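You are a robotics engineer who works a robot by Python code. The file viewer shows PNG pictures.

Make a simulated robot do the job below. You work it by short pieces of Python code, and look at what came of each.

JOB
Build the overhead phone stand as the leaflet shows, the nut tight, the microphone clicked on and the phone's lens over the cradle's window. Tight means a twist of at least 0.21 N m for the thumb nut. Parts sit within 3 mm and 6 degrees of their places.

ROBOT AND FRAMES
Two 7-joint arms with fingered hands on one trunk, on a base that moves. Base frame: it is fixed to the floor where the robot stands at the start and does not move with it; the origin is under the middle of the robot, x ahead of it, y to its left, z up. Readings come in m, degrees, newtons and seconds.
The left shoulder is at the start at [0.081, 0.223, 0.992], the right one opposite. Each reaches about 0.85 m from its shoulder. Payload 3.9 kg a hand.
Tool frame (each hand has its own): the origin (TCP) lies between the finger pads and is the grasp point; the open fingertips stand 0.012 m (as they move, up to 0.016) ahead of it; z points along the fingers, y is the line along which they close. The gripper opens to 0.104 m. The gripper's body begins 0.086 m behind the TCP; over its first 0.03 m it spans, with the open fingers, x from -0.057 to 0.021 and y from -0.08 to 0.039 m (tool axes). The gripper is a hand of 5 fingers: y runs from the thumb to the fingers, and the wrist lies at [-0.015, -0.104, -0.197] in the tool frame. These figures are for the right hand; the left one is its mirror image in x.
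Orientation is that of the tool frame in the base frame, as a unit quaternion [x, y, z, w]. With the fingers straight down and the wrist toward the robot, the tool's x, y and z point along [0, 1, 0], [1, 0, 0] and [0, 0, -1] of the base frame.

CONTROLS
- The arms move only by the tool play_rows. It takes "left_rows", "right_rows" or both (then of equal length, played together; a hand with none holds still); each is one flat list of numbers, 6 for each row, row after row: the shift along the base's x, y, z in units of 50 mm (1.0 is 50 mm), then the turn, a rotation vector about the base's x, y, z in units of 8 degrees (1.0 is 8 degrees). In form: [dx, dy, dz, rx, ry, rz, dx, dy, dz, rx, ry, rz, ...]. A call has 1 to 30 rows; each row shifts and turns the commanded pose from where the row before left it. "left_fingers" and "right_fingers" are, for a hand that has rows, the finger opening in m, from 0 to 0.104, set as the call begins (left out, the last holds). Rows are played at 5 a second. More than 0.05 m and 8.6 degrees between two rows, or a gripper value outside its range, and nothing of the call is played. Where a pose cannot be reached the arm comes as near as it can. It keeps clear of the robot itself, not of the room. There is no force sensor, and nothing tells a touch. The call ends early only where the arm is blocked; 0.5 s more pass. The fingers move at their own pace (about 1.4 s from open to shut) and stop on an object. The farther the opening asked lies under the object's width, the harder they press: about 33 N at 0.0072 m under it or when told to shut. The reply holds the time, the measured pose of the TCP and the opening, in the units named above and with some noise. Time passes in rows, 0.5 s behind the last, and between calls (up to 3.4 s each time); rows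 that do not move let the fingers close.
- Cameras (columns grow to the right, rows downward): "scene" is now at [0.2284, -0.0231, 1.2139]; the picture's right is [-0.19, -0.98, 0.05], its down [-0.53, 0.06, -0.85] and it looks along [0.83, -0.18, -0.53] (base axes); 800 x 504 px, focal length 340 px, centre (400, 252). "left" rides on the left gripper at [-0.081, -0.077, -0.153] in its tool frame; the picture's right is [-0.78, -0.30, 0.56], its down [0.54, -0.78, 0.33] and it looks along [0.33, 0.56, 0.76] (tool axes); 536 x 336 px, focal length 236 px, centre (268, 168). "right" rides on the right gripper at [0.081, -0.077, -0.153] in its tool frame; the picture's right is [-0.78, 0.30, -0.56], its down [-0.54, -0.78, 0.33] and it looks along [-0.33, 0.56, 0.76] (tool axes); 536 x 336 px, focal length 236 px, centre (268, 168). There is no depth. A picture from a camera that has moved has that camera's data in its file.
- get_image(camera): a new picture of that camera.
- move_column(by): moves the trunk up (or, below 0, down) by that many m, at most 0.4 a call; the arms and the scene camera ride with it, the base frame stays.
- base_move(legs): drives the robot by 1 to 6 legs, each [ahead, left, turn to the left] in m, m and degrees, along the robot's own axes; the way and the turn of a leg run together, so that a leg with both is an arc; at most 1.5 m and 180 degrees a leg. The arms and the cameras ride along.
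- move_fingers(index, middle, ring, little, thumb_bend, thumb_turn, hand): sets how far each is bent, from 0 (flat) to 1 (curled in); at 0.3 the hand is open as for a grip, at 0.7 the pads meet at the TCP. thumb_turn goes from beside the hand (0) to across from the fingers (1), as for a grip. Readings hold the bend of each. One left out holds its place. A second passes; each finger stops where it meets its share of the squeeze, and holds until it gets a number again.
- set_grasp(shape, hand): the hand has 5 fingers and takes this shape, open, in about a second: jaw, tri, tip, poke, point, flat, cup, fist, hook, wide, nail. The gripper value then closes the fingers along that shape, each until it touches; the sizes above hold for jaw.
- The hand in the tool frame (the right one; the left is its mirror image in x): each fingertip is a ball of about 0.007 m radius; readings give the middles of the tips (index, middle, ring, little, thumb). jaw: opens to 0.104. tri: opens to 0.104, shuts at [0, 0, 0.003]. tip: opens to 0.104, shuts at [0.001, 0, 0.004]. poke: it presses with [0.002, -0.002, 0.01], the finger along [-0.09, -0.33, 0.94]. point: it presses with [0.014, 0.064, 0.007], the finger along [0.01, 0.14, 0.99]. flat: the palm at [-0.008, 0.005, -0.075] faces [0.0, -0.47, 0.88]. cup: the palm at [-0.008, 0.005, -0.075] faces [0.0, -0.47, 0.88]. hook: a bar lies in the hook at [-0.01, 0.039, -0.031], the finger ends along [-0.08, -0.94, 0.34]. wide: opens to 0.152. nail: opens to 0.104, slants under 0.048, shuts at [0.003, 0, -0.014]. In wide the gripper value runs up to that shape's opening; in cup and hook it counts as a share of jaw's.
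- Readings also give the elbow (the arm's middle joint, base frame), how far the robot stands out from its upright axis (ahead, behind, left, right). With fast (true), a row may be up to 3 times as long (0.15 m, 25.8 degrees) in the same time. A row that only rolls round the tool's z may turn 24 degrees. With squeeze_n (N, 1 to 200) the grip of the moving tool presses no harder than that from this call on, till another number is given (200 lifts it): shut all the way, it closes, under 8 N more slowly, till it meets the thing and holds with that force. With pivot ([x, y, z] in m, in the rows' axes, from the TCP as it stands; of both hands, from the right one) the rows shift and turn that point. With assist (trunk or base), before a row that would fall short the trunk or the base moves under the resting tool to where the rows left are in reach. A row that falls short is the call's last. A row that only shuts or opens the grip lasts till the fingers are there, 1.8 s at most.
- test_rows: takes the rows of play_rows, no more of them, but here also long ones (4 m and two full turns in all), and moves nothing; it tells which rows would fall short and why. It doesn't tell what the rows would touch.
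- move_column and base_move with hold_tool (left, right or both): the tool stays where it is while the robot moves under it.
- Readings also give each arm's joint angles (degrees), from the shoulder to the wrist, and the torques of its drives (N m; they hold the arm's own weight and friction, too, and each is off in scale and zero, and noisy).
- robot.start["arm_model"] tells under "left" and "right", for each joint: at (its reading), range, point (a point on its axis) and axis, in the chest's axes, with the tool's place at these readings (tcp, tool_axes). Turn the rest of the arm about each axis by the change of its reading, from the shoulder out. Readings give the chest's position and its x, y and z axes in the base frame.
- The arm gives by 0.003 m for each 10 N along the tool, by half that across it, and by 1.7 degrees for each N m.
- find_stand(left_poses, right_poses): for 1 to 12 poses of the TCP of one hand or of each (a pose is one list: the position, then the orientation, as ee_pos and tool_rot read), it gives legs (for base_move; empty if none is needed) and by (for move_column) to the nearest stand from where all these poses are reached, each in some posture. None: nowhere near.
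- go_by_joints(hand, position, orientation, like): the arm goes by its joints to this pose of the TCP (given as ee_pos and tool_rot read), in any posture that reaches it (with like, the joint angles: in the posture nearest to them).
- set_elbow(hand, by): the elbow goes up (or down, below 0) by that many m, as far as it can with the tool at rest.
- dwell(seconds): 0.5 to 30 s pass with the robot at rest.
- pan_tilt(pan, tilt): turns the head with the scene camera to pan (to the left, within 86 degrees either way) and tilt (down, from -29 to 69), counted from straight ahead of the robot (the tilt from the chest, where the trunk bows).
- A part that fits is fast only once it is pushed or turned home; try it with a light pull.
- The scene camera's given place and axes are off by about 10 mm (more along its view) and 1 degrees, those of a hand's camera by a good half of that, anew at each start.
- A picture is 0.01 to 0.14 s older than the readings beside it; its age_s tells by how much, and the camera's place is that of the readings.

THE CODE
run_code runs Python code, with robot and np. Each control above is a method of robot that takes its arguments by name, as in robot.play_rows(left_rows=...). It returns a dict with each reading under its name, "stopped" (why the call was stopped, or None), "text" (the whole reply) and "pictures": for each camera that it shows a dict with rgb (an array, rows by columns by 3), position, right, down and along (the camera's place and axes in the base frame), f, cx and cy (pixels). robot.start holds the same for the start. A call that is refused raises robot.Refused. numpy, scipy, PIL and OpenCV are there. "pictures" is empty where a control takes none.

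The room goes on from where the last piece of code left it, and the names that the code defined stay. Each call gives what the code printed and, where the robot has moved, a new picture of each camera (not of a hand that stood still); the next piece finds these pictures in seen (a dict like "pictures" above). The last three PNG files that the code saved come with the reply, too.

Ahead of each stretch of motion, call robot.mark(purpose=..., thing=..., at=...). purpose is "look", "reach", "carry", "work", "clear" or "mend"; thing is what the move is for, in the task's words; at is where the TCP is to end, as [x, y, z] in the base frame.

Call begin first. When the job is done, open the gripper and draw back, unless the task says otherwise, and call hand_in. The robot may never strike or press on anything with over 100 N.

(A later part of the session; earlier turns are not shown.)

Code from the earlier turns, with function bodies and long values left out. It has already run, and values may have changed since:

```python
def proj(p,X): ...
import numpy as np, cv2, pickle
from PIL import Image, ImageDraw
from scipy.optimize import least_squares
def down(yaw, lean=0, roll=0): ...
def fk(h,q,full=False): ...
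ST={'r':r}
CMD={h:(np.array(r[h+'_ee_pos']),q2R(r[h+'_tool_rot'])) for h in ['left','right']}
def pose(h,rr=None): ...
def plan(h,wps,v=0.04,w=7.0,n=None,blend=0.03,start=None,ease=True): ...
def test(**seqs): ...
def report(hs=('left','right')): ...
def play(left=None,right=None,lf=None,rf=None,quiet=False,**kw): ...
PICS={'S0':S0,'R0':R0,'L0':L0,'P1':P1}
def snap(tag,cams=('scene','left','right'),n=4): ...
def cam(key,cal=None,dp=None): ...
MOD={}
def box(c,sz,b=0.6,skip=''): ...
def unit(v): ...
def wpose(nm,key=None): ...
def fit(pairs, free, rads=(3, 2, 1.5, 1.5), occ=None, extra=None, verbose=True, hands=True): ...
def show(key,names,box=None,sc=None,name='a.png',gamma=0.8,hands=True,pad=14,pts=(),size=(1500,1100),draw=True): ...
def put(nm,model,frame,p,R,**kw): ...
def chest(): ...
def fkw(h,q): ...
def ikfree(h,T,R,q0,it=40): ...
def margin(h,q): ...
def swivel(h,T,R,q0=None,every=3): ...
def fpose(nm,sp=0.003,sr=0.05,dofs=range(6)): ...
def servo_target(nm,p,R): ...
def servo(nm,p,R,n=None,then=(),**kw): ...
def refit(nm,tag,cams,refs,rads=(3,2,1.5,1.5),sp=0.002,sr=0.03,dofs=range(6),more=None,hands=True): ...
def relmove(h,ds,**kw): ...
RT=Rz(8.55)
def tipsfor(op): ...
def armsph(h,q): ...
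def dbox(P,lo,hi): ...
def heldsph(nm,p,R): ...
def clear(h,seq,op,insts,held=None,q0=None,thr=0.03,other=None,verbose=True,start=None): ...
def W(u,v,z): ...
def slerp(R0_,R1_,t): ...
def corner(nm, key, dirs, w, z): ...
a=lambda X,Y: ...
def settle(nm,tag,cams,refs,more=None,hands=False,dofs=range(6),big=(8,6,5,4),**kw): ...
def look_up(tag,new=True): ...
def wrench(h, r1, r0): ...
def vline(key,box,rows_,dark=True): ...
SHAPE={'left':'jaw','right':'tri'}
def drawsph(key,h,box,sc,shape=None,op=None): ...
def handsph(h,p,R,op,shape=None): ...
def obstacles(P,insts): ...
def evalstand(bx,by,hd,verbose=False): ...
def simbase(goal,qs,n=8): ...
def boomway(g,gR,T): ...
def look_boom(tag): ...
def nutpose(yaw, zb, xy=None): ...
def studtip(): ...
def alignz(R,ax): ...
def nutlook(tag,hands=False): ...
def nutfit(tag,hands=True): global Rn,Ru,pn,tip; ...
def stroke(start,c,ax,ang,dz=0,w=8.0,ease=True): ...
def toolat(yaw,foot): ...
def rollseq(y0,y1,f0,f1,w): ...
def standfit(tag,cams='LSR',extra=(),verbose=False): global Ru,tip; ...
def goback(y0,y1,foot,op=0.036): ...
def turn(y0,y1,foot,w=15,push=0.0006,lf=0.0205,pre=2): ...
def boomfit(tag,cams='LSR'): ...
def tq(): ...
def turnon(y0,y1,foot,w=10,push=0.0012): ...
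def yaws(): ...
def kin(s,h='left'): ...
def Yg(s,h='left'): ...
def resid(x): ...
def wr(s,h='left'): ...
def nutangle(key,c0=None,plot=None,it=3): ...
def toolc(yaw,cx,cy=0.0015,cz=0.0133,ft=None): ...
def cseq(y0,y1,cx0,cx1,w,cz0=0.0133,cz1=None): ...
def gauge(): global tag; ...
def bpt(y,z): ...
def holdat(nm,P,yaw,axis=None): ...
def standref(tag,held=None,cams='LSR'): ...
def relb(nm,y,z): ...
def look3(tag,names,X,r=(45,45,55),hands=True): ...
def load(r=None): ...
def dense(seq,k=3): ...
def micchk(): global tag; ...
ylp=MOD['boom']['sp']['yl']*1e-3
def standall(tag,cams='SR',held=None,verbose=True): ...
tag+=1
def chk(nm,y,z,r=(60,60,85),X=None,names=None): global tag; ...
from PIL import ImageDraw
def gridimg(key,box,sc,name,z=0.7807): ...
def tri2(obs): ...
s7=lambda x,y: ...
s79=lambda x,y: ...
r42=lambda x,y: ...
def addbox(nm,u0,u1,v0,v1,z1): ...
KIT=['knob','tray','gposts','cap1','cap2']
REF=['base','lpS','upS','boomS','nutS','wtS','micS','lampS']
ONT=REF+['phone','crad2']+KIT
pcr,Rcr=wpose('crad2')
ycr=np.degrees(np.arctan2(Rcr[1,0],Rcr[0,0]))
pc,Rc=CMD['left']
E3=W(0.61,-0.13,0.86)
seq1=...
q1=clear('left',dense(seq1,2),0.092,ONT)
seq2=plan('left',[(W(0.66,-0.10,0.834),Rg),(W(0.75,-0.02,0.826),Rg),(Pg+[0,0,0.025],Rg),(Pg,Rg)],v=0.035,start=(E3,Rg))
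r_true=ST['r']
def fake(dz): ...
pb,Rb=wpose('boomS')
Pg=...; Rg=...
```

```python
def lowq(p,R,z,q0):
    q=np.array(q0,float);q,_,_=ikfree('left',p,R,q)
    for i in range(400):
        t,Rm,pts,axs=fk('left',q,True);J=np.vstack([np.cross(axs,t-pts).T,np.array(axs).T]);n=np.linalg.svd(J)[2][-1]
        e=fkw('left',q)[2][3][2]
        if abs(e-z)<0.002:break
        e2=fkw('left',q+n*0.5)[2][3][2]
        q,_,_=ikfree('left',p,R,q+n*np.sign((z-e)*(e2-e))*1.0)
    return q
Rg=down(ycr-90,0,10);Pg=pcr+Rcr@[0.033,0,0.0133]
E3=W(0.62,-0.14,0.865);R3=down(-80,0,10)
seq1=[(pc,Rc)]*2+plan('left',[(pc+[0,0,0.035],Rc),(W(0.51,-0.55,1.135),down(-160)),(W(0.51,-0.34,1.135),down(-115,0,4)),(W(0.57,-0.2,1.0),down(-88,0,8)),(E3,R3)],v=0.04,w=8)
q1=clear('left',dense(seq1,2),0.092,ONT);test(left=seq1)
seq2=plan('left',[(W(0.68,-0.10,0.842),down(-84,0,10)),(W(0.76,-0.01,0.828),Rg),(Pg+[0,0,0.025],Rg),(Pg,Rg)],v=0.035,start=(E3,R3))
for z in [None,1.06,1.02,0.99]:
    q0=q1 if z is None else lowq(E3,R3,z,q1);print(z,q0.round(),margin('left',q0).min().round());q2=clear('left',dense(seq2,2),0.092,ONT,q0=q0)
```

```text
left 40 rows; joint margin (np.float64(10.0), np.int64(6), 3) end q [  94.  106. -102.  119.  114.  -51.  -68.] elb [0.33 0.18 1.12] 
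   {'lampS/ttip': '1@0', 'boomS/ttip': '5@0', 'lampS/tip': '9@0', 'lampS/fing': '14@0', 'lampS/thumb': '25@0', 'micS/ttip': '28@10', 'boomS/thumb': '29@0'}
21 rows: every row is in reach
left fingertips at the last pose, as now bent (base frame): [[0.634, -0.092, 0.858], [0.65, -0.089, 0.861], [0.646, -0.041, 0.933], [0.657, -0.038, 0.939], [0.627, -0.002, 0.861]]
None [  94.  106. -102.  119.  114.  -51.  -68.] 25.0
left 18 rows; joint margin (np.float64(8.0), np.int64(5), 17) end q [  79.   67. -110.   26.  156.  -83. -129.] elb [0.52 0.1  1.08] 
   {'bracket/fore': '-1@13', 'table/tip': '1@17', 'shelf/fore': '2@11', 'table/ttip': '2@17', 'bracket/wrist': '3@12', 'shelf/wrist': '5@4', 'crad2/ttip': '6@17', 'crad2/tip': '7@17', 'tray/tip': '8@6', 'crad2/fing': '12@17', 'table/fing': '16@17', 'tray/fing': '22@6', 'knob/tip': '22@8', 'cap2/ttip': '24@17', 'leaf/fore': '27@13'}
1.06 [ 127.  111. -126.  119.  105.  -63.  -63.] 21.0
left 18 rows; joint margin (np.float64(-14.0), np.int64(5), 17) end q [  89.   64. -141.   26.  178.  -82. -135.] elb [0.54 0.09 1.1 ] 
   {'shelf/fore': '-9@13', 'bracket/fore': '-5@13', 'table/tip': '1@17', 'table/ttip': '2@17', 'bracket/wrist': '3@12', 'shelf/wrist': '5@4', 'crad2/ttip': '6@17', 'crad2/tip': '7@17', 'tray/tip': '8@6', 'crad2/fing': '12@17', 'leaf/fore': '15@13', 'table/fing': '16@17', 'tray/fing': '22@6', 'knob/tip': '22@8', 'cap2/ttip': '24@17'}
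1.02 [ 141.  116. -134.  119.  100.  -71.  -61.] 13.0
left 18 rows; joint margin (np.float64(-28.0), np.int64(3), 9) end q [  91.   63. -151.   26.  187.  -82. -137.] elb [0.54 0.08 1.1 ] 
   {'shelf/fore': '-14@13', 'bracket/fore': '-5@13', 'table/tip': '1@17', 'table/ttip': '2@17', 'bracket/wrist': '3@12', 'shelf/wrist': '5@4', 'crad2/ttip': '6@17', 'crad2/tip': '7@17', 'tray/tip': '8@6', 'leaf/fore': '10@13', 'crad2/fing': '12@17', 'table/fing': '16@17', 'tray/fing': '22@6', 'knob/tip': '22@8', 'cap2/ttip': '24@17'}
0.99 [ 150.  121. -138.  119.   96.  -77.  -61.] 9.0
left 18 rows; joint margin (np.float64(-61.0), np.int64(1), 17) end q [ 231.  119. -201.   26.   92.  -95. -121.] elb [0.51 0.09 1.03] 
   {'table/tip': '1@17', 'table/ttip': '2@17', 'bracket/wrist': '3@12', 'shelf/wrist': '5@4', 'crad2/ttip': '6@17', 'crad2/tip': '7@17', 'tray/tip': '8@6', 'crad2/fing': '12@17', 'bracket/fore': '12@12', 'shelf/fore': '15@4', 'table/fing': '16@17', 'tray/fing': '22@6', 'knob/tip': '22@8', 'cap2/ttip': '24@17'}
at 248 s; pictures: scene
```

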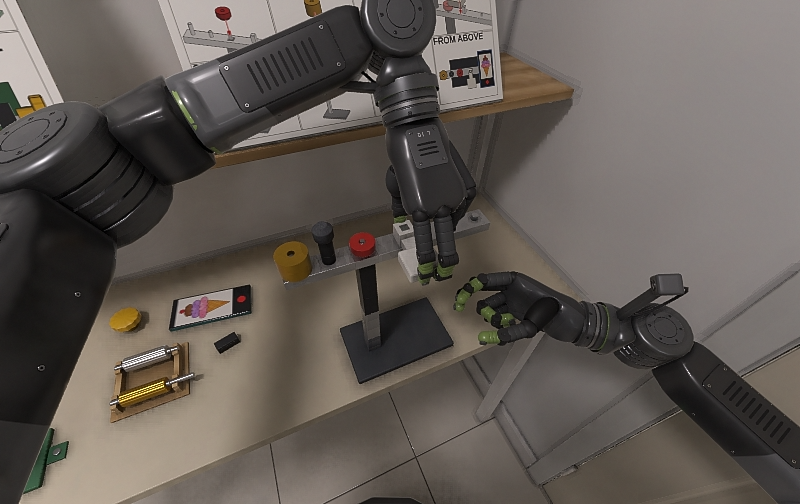

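```python
def lowq2(p,R,z,q0):
    q=np.array(q0,float);q,_,_=ikfree('left',p,R,q)
    for i in range(400):
        t,Rm,pts,axs=fk('left',q,True);J=np.vstack([np.cross(axs,t-pts).T,np.array(axs).T]);n=np.linalg.svd(J)[2][-1]
        if fkw('left',q)[2][3][2]<z:break
        q,_,_=ikfree('left',p,R,q+n*np.sign(n[2])*1.0)
    return q
E3=W(0.655,-0.30,0.855);R3=down(-62,0,6)
seq1=[(pc,Rc)]*2+plan('left',[(pc+[0,0,0.035],Rc),(W(0.51,-0.55,1.135),down(-160)),(W(0.52,-0.35,1.135),down(-110,0,2)),(W(0.58,-0.30,1.0),down(-75,0,4)),(E3,R3)],v=0.04,w=8)
q1=clear('left',dense(seq1,2),0.092,ONT);test(left=seq1)
seq2=plan('left',[(W(0.74,-0.24,0.828),down(-70,0,10)),(W(0.775,-0.11,0.826),down(-80,0,10)),(W(0.795,-0.04,0.815),Rg),(Pg+[0,0,0.018],Rg),(Pg,Rg)],v=0.035,start=(E3,R3))
for z in [None,1.04,1.0,0.97]:
    q0=q1 if z is None else lowq2(E3,R3,z,q1);print(z,q0.round(),margin('left',q0).min().round());q2=clear('left',dense(seq2,2),0.092,ONT,q0=q0)
```

```text
left 40 rows; joint margin (np.float64(10.0), np.int64(6), 3) end q [ 88.  80. -98. 123.  76. -41.  -2.] elb [0.47 0.14 1.12] 
   {'lampS/ttip': '1@0', 'boomS/ttip': '5@0', 'lampS/tip': '9@0', 'lampS/fing': '14@0', 'lampS/thumb': '25@0', 'micS/ttip': '28@11', 'wtS/fing': '28@25', 'boomS/thumb': '29@0', 'tray/ttip': '29@39', 'wtS/tip': '29@24', 'shelf/wrist': '30@36'}
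21 rows: every row is in reach
left fingertips at the last pose, as now bent (base frame): [[0.706, -0.243, 0.849], [0.721, -0.236, 0.85], [0.706, -0.189, 0.922], [0.716, -0.183, 0.927], [0.671, -0.16, 0.851]]
None [ 88.  80. -98. 123.  76. -41.  -2.] 21.0
left 24 rows; joint margin (np.float64(19.0), np.int64(5), 23) end q [  73.   68.  -94.   26.  145.  -84. -127.] elb [0.52 0.1  1.07] 
   {'knob/tip': '-1@16', 'table/tip': '1@23', 'table/ttip': '2@23', 'crad2/ttip': '5@20', 'shelf/fore': '6@13', 'crad2/tip': '7@23', 'knob/ttip': '10@9', 'shelf/wrist': '10@2', 'bracket/fore': '10@20', 'tray/ttip': '11@3', 'crad2/fing': '12@23', 'bracket/wrist': '13@19', 'knob/fing': '14@16', 'table/fing': '16@23', 'phone/tip': '23@10', 'cap2/ttip': '24@23', 'phone/ttip': '30@5'}
1.04 [ 30.  73. -32. 123.  73. -56.  -7.] 21.0
left 24 rows; joint margin (np.float64(22.0), np.int64(6), 23) end q [  53.   63.  -31.   26.  101.  -93. -122.] elb [0.51 0.09 1.04] 
   {'knob/tip': '-1@16', 'table/tip': '1@23', 'table/ttip': '2@23', 'crad2/ttip': '5@20', 'crad2/tip': '7@23', 'knob/ttip': '10@9', 'shelf/wrist': '10@2', 'tray/ttip': '11@3', 'crad2/fing': '12@23', 'bracket/wrist': '13@19', 'knob/fing': '14@16', 'table/fing': '16@23', 'shelf/fore': '20@3', 'bracket/fore': '23@20', 'phone/tip': '23@10', 'cap2/ttip': '24@23', 'phone/ttip': '30@5'}
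1.0 [ 20.  66. -18. 123.  70. -64. -10.] 21.0
left 24 rows; joint margin (np.float64(19.0), np.int64(6), 21) end q [  51.   62.  -21.   26.   93.  -95. -121.] elb [0.51 0.09 1.03] 
   {'knob/tip': '-1@16', 'table/tip': '1@23', 'table/ttip': '2@23', 'crad2/ttip': '5@20', 'crad2/tip': '7@23', 'knob/ttip': '10@9', 'shelf/wrist': '10@2', 'tray/ttip': '11@3', 'crad2/fing': '12@23', 'bracket/wrist': '13@19', 'knob/fing': '14@16', 'table/fing': '16@23', 'shelf/fore': '20@3', 'bracket/fore': '23@19', 'phone/tip': '23@10', 'cap2/ttip': '24@23', 'phone/ttip': '30@5'}
0.97 [ 17.  60. -11. 123.  68. -70. -13.] 21.0
left 24 rows; joint margin (np.float64(18.0), np.int64(6), 21) end q [  51.   61.  -17.   26.   89.  -96. -121.] elb [0.52 0.08 1.03] 
   {'knob/tip': '-1@16', 'table/tip': '1@23', 'table/ttip': '2@23', 'crad2/ttip': '5@20', 'crad2/tip': '7@23', 'knob/ttip': '10@9', 'shelf/wrist': '10@2', 'tray/ttip': '11@3', 'crad2/fing': '12@23', 'bracket/wrist': '13@19', 'knob/fing': '14@16', 'table/fing': '16@23', 'shelf/fore': '20@3', 'bracket/fore': '23@19', 'phone/tip': '23@10', 'cap2/ttip': '24@23', 'phone/ttip': '30@5'}
at 248 s; pictures: scene
```

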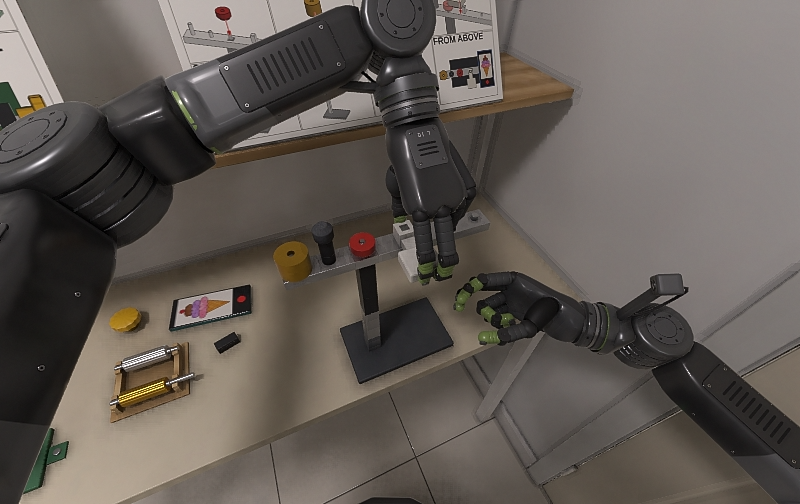

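```python
E3=W(0.665,-0.305,0.852);R3=down(-55,0,6)
seq1=[(pc,Rc)]*2+plan('left',[(pc+[0,0,0.035],Rc),(W(0.51,-0.55,1.137),down(-160)),(W(0.52,-0.35,1.137),down(-110,0,2)),(W(0.58,-0.30,1.0),down(-72,0,4)),(E3,R3)],v=0.04,w=8)
q1=clear('left',dense(seq1,2),0.092,ONT);t=test(left=seq1)
qq=lowq2(E3,R3,1.03,q1);print(q1.round(),fkw('left',q1)[2][3],qq.round())
tt,Rm,pts,axs=fk('left',q1,True);J=np.vstack([np.cross(axs,tt-pts).T,np.array(axs).T]);n=np.linalg.svd(J)[2][-1];n*=np.sign(n[2]);print('dz per step',fkw('left',q1+n*2)[2][3][2]-fkw('left',q1)[2][3][2])
assert 'every row is in reach' in t['text']
robot.mark(purpose='clear',thing='lamp',at=[float(x) for x in E3])
play(left=seq1,lf=0.092)
q1=np.array(ST['r']['left_joint angles']);tt,Rm,pts,axs=fk('left',q1,True);J=np.vstack([np.cross(axs,tt-pts).T,np.array(axs).T]);n=np.linalg.svd(J)[2][-1];n*=np.sign(n[2]);g=fkw('left',q1+n*2)[2][3][2]-fkw('left',q1)[2][3][2];print('dz per step',g)
if g<-0.0003:
    robot.mark(purpose='reach',thing='cradle',at=[float(x) for x in Pg])
    ST['r']=robot.set_elbow(hand='left',by=float(1.025-ST['r']['left_elbow'][2]));report(['left'])
snap(tag);standall(tag)
out=fit([('lampS',k) for k in ['S%d'%tag,'R%d'%tag]],fpose('lampS',0.002,0.03),occ=REF);relb('lampS',ylp,0.01375)
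show('S%d'%tag,REF,box=(260,190,510,390),name='a.png');show('R%d'%tag,REF,box=(120,0,340,200),name='b.png');tag+=1
```

```text
left 42 rows; joint margin (np.float64(10.0), np.int64(6), 3) end q [ 88.  78. -99. 123.  68. -42.  11.] elb [0.48 0.13 1.11] 
   {'lampS/ttip': '1@0', 'boomS/ttip': '5@0', 'lampS/tip': '9@0', 'lampS/fing': '14@0', 'lampS/thumb': '25@0', 'wtS/fing': '29@26', 'wtS/tip': '29@25', 'boomS/thumb': '29@0', 'tray/ttip': '30@41'}
22 rows: every row is in reach
left fingertips at the last pose, as now bent (base frame): [[0.722, -0.245, 0.846], [0.736, -0.235, 0.847], [0.716, -0.19, 0.919], [0.725, -0.183, 0.924], [0.677, -0.166, 0.848]]
[ 88.  78. -99. 123.  68. -42.  11.] [0.4802 0.1299 1.1144] [ 32.  71. -34. 123.  65. -58.   2.]
dz per step -0.001457088843207277
t 254.7 stopped None chest [0.2141, -0.3554, 1.1308]
left [ 0.7029 -0.2024  0.8522] err mm [-0.1  0.3  0.2] deg [ 0.18 -0.07 -0.16] open 0.0916 bend [0.35, 0.34, 0.95, 0.96, 0.35, 0.98] 
   q [87.3, 78.0, -98.1, 122.9, 67.1, -42.5, 11.6] elb [0.4827, 0.1285, 1.1132] tq [9.48, 1.61, 6.1, 2.62, -0.2, 0.69, 0.13]
dz per step -0.0014657050260964422
t 256.8 stopped None chest [0.2141, -0.3547, 1.1277]
left [ 0.7025 -0.2026  0.8521] err mm [-0.5  0.1  0.1] deg [ 0.18 -0.07 -0.16] open 0.0916 bend [0.35, 0.34, 0.95, 0.96, 0.35, 0.98] 
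   q [30.5, 70.3, -32.0, 123.2, 65.1, -59.2, 2.4] elb [0.4644, 0.1253, 1.0259] tq [9.17, 9.77, 6.02, 3.59, -0.12, 0.73, 0.12]
base@S91:150/0.09 lpS@S91:47/0.25 upS@S91:66/0.20 boomS@S91:94/0.19 nutS@S91:61/0.20 wtS@S91:81/0.12 micS@S91:50/0.17 lampS@S91:127/0.28 lpS@R91:16/0.10 upS@R91:45/0.24 boomS@R91:83/0.21 nutS@R91:13/0.19 wtS@R91:22/0.39 micS@R91:36/0.15 lampS@R91:107/0.50
boom [ 0.6266 -0.4296  1.0238] [-1.17 -1.12 -1.94]
{'base': -0.1, 'lpS': -0.28, 'upS': -0.5, 'boomS': -1.94}
lampS@S91:133/0.33 lampS@R91:107/0.35
lampS offset in boom axes [-0.01  0.73  1.44] tilt [-1.35 -2.52] yaw 0.43 in tool [-0.     -0.0541  0.0152]
at 257 s; pictures: scene, left, a.png, b.png
```

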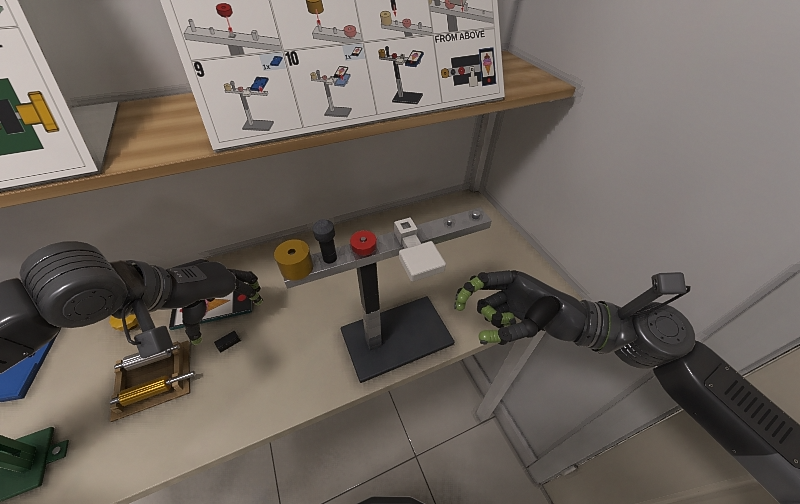

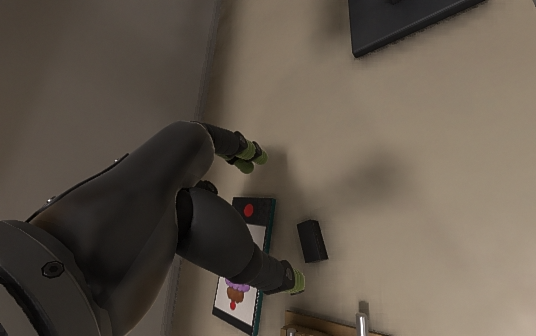

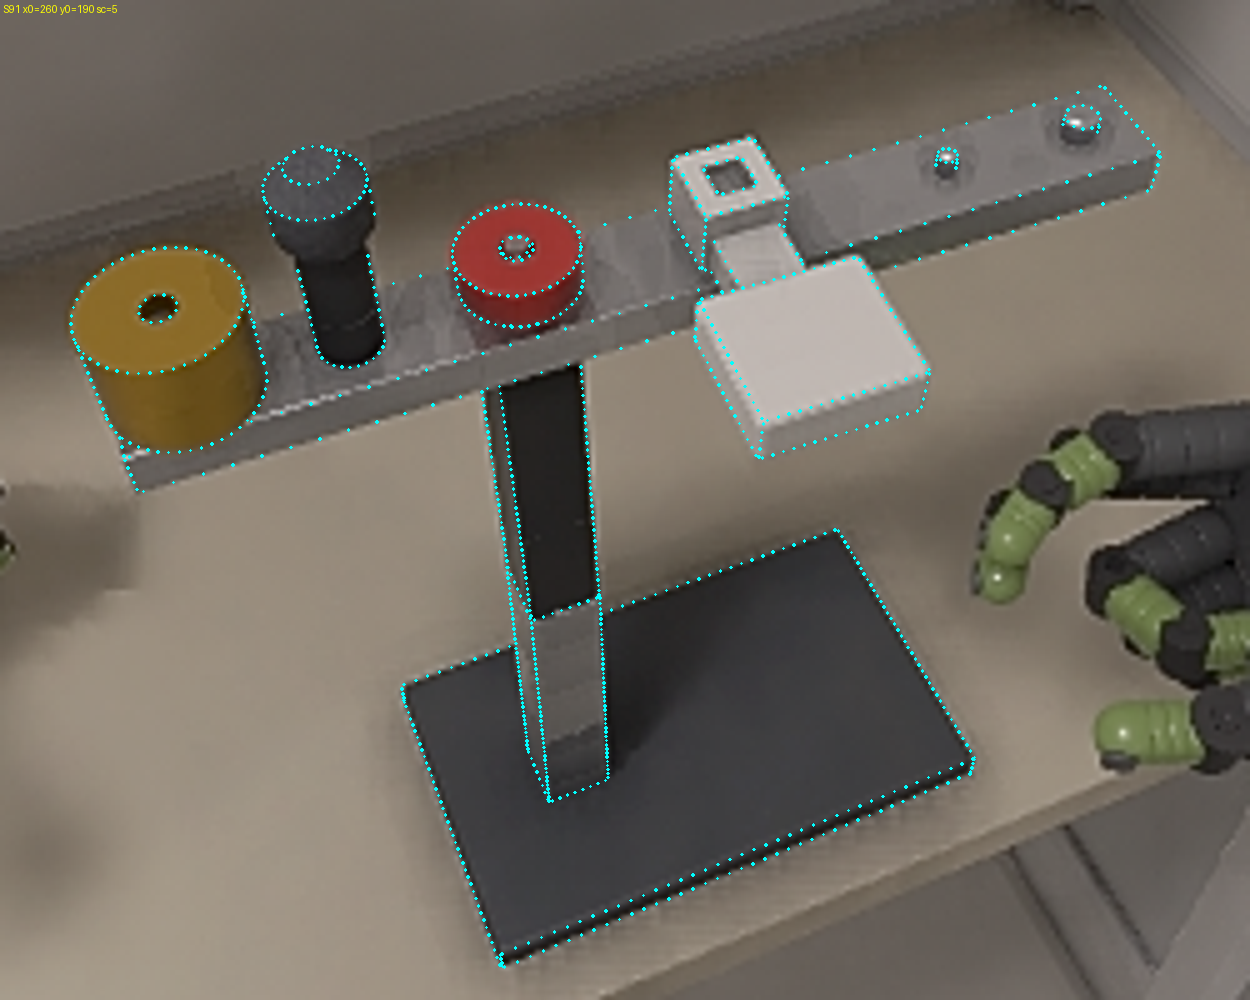

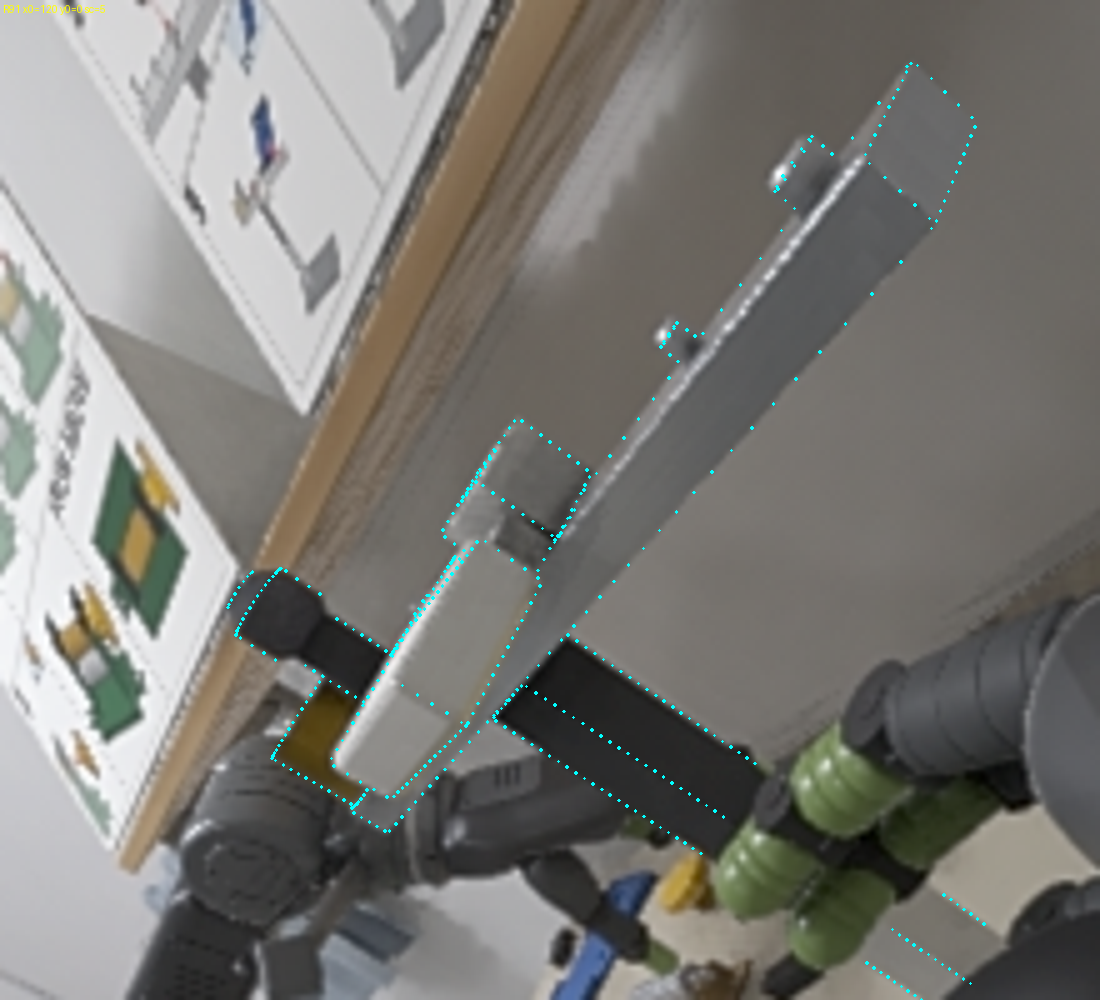

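```python
seq2=plan('left',[(W(0.745,-0.24,0.826),down(-64,0,9)),(W(0.772,-0.11,0.827),down(-74,0,10)),(W(0.788,-0.015,0.824),down(-82,0,10)),(Pg+[0,0,0.0185],Rg)],v=0.033,blend=0.02)
q2=clear('left',dense([CMD['left']]+seq2,2),0.092,ONT);t=test(left=seq2)
```

```text
left 28 rows; joint margin (np.float64(21.0), np.int64(6), 27) end q [  51.   66.  -29.   32.  101.  -94. -117.] elb [0.5  0.1  1.04] 
   {'knob/tip': '7@20', 'tray/ttip': '7@5', 'bracket/wrist': '8@24', 'knob/ttip': '10@13', 'crad2/ttip': '11@25', 'shelf/wrist': '12@5', 'crad2/tip': '13@27', 'bracket/fore': '17@25', 'table/tip': '20@27', 'shelf/fore': '20@15', 'table/ttip': '21@27', 'knob/fing': '22@20', 'phone/tip': '23@9', 'phone/ttip': '26@7', 'crad2/fing': '26@27', 'cap2/ttip': '26@27'}
14 rows: every row is in reach
left fingertips at the last pose, as now bent (base frame): [[0.784, 0.093, 0.805], [0.801, 0.094, 0.808], [0.805, 0.154, 0.87], [0.815, 0.155, 0.878], [0.789, 0.201, 0.808]]
at 257 s; pictures: scene
```

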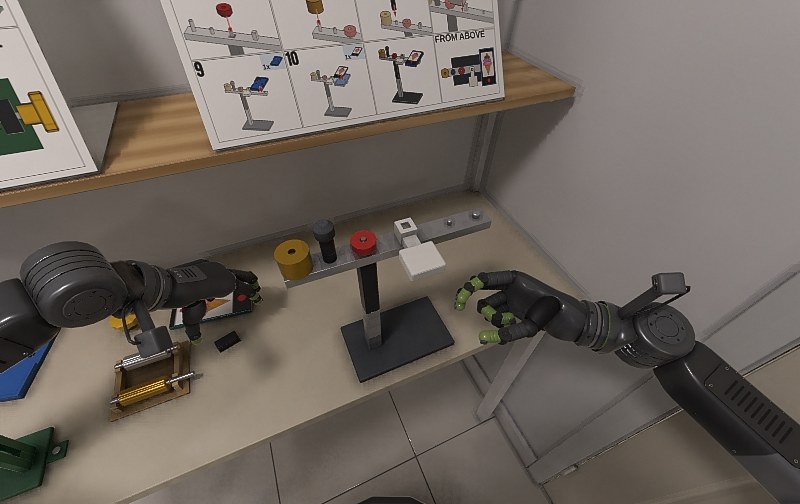

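```python
def drawpts(key,box,sc,name,segs):
    im=Image.fromarray((255*(PICS[key]['rgb']/255.)**0.7).astype(np.uint8)).crop(box).resize(((box[2]-box[0])*sc,(box[3]-box[1])*sc),Image.BICUBIC);d=ImageDraw.Draw(im);K=cam(key)
    for a,b in segs:
        for s in np.linspace(0,1,15):
            x,y=proj(K,W(*(np.array(a)*(1-s)+np.array(b)*s)));x=(x-box[0]+0.5)*sc;y=(y-box[1]+0.5)*sc;d.ellipse([x-1,y-1,x+1,y+1],fill='cyan')
    im.save(name)
segs=[((0.72,0.13,1.08),(0.9,0.13,1.08)),((0.72,0.165,1.08),(0.9,0.165,1.08)),((0.694,-0.3,1.1),(0.694,0.18,1.1)),((0.694,0.18,1.1),(0.9,0.18,1.1))]
for k in ['S0','S2','L0','L2','R85','R42','R11']:print(k,np.round(proj(cam(k),W(0.8,0.13,1.08))),PICS[k]['position'])
drawpts('S0',(0,0,400,260),3,'a.png',segs);drawpts('R42',(110,110,230,220),9,'b.png',segs);drawpts('L0',(100,0,400,200),4,'c.png',segs)
```

```text
S0 [135. 139.] [ 0.2284 -0.0231  1.2139]
S2 [149. 323.] [ 0.2339 -0.0188  1.2601]
L0 [127. 138.] [ 0.3922 -0.0828  1.254 ]
L2 [ 1. 96.] [0.3079 0.3474 1.0854]
R85 [170. 155.] [ 0.4786 -0.7123  1.057 ]
R42 [158. 168.] [ 0.5717 -0.596   1.0537]
R11 [151. 161.] [ 0.5742 -0.5986  1.0058]
at 257 s; pictures: a.png, b.png, c.png
```

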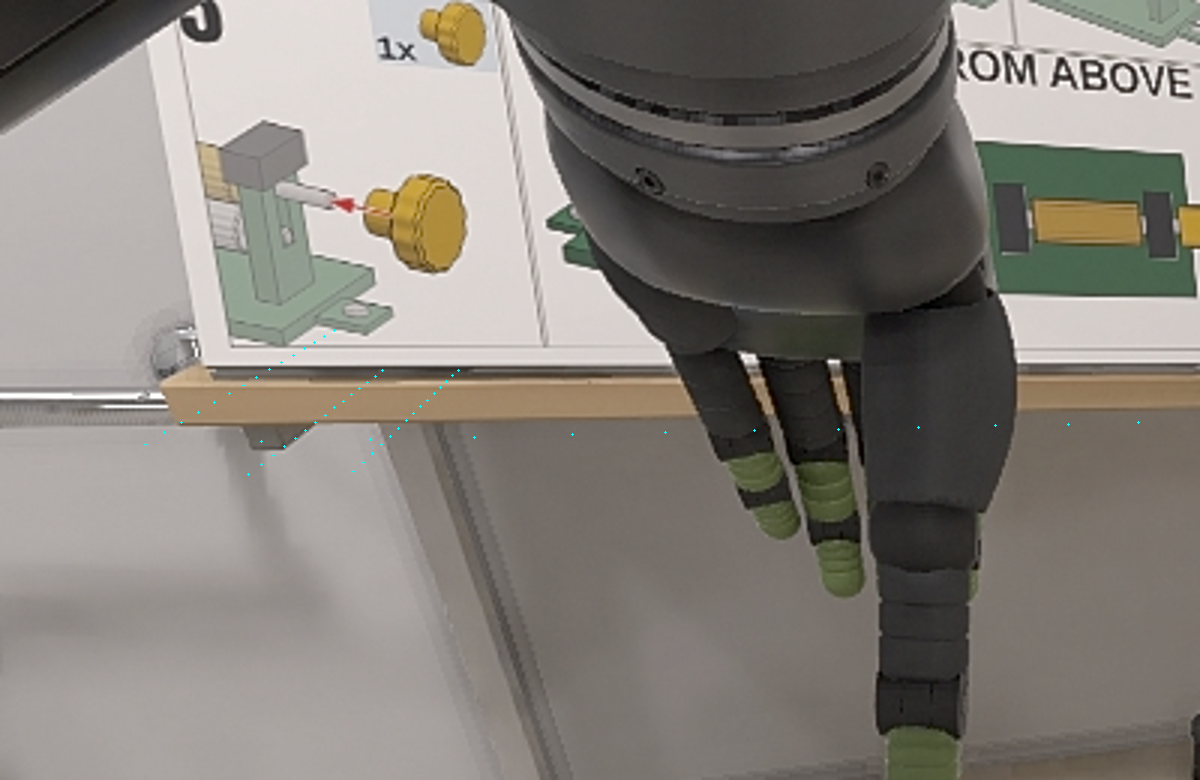

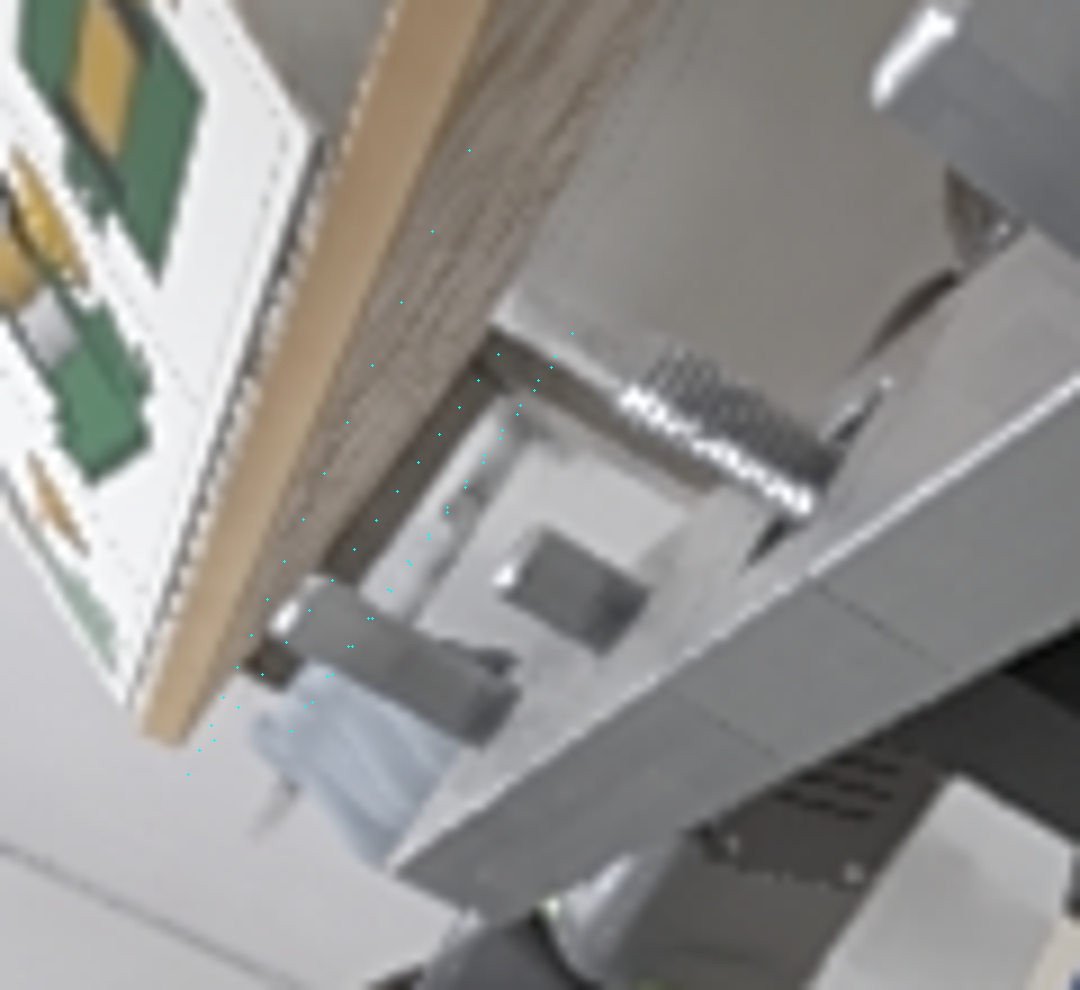

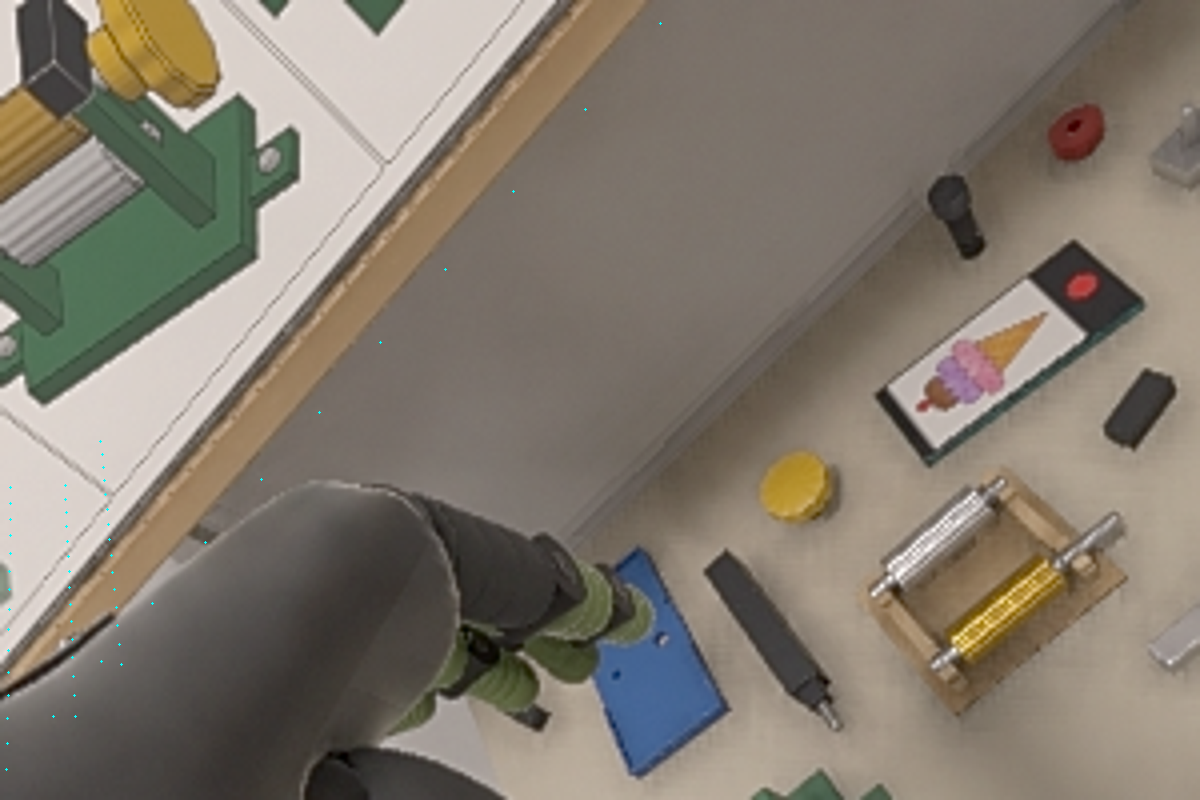

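```python
import inspect
print(len(seq2), seq2[-1][0], Pg, ycr, pcr)
print(pose('left'))
print(tag)
```

```text
14 [0.7898 0.1478 0.8125] [0.7898 0.1478 0.794 ] 2.047048019353459 [0.7568 0.1466 0.7807]
(array([ 0.7025, -0.2026,  0.8521]), array([[ 0.8161,  0.5713,  0.087 ],
       [ 0.5679, -0.8207,  0.0629],
       [ 0.1073, -0.0019, -0.9942]]))
92
at 257 s; pictures: none, as the robot has not moved
```

```python
for p,R in seq2: print(np.round(p,4), np.round(p@RT,3), np.round(R[:,2],2))
print(clear('left',seq2,0.092,ONT))
print(test(left=seq2))
```

```text
[ 0.713  -0.1917  0.8482] [ 0.677 -0.296  0.848] [ 0.09  0.06 -0.99]
[ 0.7301 -0.173   0.8419] [ 0.696 -0.28   0.842] [ 0.11  0.06 -0.99]
[ 0.7501 -0.151   0.8343] [ 0.719 -0.261  0.834] [ 0.12  0.07 -0.99]
[ 0.7684 -0.1274  0.8276] [ 0.741 -0.24   0.828] [ 0.14  0.07 -0.99]
[ 0.774  -0.0975  0.8262] [ 0.751 -0.211  0.826] [ 0.15  0.06 -0.99]
[ 0.7757 -0.0668  0.8265] [ 0.757 -0.181  0.826] [ 0.15  0.06 -0.99]
[ 0.7774 -0.0361  0.8267] [ 0.763 -0.151  0.827] [ 0.16  0.05 -0.99]
[ 0.7791 -0.0054  0.8269] [ 0.77  -0.121  0.827] [ 0.16  0.05 -0.99]
[0.7801 0.0253 0.8264] [ 0.775 -0.091  0.826] [ 0.17  0.04 -0.98]
[0.7807 0.056  0.8254] [ 0.78  -0.061  0.825] [ 0.17  0.04 -0.98]
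[0.7812 0.0867 0.8244] [ 0.785 -0.03   0.824] [ 0.17  0.03 -0.98]
[0.7842 0.117  0.8202] [ 0.793 -0.001  0.82 ] [ 0.17  0.02 -0.98]
[0.7879 0.1375 0.8151] [0.8   0.019 0.815] [ 0.17  0.01 -0.98]
[0.7898 0.1478 0.8125] [0.803 0.029 0.812] [ 0.17  0.01 -0.98]
left 14 rows; joint margin (np.float64(21.0), np.int64(6), 13) end q [  51.   66.  -29.   32.  102.  -94. -117.] elb [0.5  0.1  1.04] 
   {'knob/tip': '7@9', 'tray/ttip': '7@2', 'bracket/wrist': '8@11', 'knob/ttip': '10@6', 'crad2/ttip': '11@12', 'shelf/wrist': '12@2', 'crad2/tip': '13@13', 'bracket/fore': '17@12', 'table/tip': '20@13', 'shelf/fore': '20@7', 'table/ttip': '21@13', 'knob/fing': '22@9', 'phone/tip': '23@4', 'phone/ttip': '26@3', 'crad2/fing': '26@13', 'cap2/ttip': '26@13'}
[  51.0945   65.6414  -29.0454   32.2249  101.7147  -93.8085 -117.245 ]
14 rows: every row is in reach
left fingertips at the last pose, as now bent (base frame): [[0.784, 0.093, 0.805], [0.801, 0.094, 0.808], [0.805, 0.154, 0.87], [0.815, 0.155, 0.878], [0.789, 0.201, 0.808]]
{'stopped': None, 'text': 'every row is in reach\nleft fingertips at the last pose, as now bent (base frame): [[0.784, 0.093, 0.805], [0.801, 0.094, 0.808], [0.805, 0.154, 0.87], [0.815, 0.155, 0.878], [0.789, 0.201, 0.808]]', 'every row is in reach': '', 'left fingertips at the last pose, as now bent (base frame)': [[0.784, 0.093, 0.805], [0.801, 0.094, 0.808], [0.805, 0.154, 0.87], [0.815, 0.155, 0.878], [0.789, 0.201, 0.808]], 'pictures': {}}
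at 257 s; pictures: scene
```

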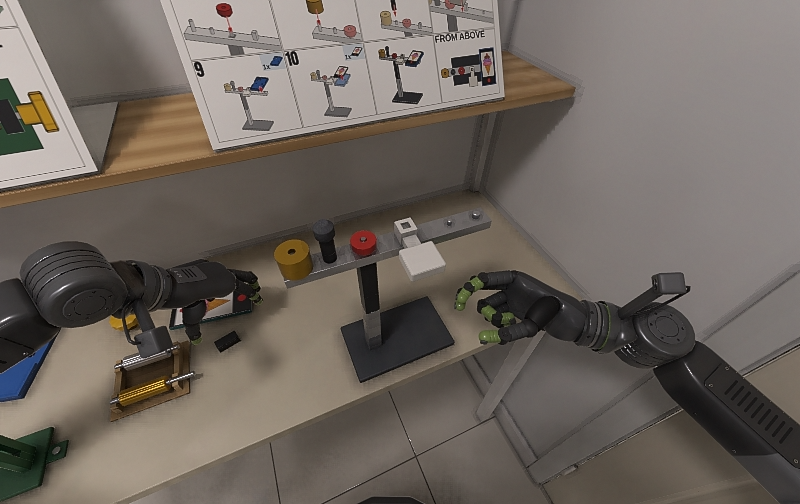

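```python
robot.mark(purpose='reach',thing='cradle',at=[float(x) for x in Pg])
r=play(left=seq2)
print(load())
snap(tag,('left','scene'))
```

```text
t 260.1 stopped None chest [0.2156, -0.3537, 1.1284]
left [0.7917 0.148  0.8122] err mm [ 1.9  0.2 -0.3] deg [0.05 0.02 0.03] open 0.0916 bend [0.35, 0.34, 0.95, 0.96, 0.35, 0.98] 
   q [51.6, 64.8, -27.2, 30.6, 99.5, -94.6, -118.2] elb [0.5086, 0.0985, 1.04] tq [10.24, 12.13, 2.58, 3.89, 0.76, -0.2, 0.1]
F [0.  0.4 0.9] M [-0.03 -0.08  0.08]
[0.036  0.4095 0.8929]
at 260 s; pictures: scene, left
```

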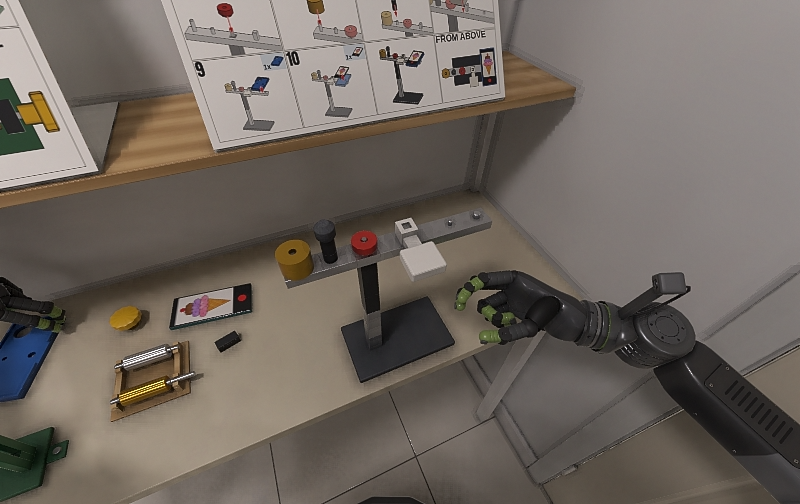

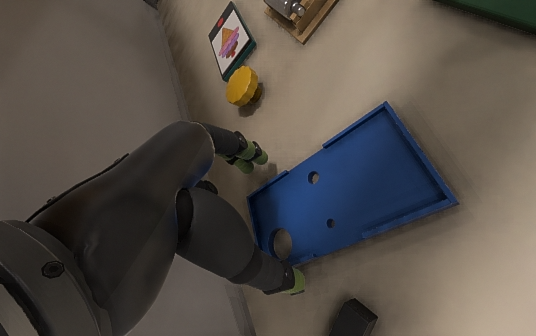

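```python
print(wpose('crad2'))
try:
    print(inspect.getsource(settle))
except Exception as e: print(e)
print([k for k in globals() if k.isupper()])
show('L%d'%tag,['crad2'],box=(200,60,480,320),name='a.png')
```

```text
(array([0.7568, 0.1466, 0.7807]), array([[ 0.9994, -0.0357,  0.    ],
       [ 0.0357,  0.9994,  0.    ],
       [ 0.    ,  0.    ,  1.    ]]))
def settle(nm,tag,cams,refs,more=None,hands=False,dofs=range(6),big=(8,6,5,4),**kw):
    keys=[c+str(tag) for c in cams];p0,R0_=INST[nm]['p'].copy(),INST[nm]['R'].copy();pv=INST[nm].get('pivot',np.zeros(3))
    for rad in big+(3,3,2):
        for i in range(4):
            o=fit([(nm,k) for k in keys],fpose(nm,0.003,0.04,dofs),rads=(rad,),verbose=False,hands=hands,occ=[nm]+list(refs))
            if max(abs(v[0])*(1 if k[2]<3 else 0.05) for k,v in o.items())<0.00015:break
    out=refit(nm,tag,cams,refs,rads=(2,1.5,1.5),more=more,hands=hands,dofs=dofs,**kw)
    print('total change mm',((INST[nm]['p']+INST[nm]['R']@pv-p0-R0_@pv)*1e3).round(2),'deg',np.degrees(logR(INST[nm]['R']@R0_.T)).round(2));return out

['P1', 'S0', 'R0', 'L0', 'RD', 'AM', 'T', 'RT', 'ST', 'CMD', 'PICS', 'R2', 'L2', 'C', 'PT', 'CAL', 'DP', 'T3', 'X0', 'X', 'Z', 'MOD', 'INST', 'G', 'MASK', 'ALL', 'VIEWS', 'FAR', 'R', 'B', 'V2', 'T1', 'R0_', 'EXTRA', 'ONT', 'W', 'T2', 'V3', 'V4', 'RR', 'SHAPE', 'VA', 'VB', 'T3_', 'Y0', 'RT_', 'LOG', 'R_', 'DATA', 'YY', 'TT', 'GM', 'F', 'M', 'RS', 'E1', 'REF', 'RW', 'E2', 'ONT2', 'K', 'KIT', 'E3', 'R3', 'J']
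at 260 s; pictures: a.png
```

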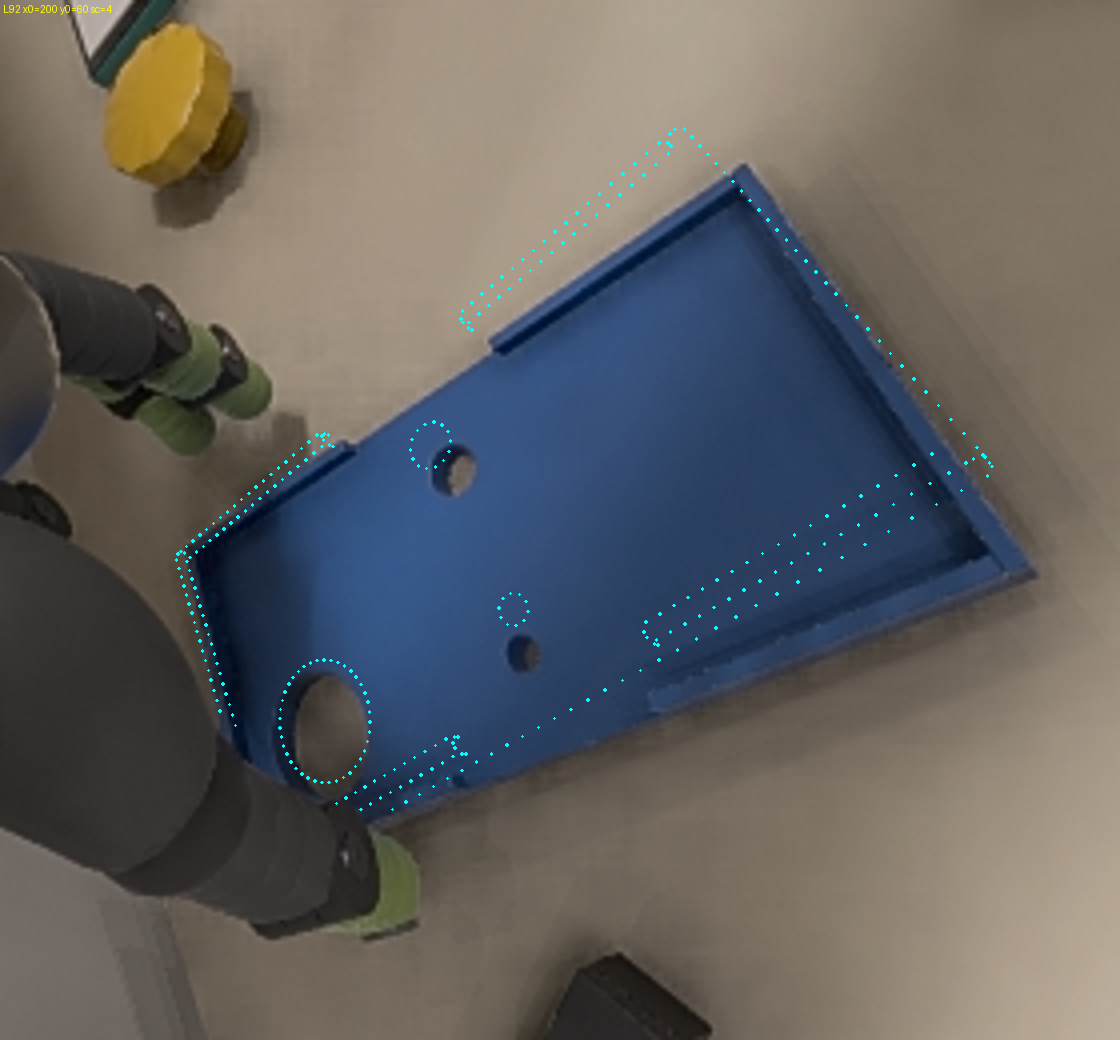

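```python
from PIL import Image
a_=PICS['S91']['rgb'][280:420,0:140];b_=PICS['S92']['rgb'][280:420,0:140]
Image.fromarray(np.hstack([a_,b_])).resize((1400,700),Image.BICUBIC).save('a.png')
show('S92',['crad2'],box=(0,280,140,420),name='b.png',size=(800,800))
print(SHAPE)
```

```text
{'left': 'tri', 'right': 'tri'}
at 260 s; pictures: a.png, b.png
```

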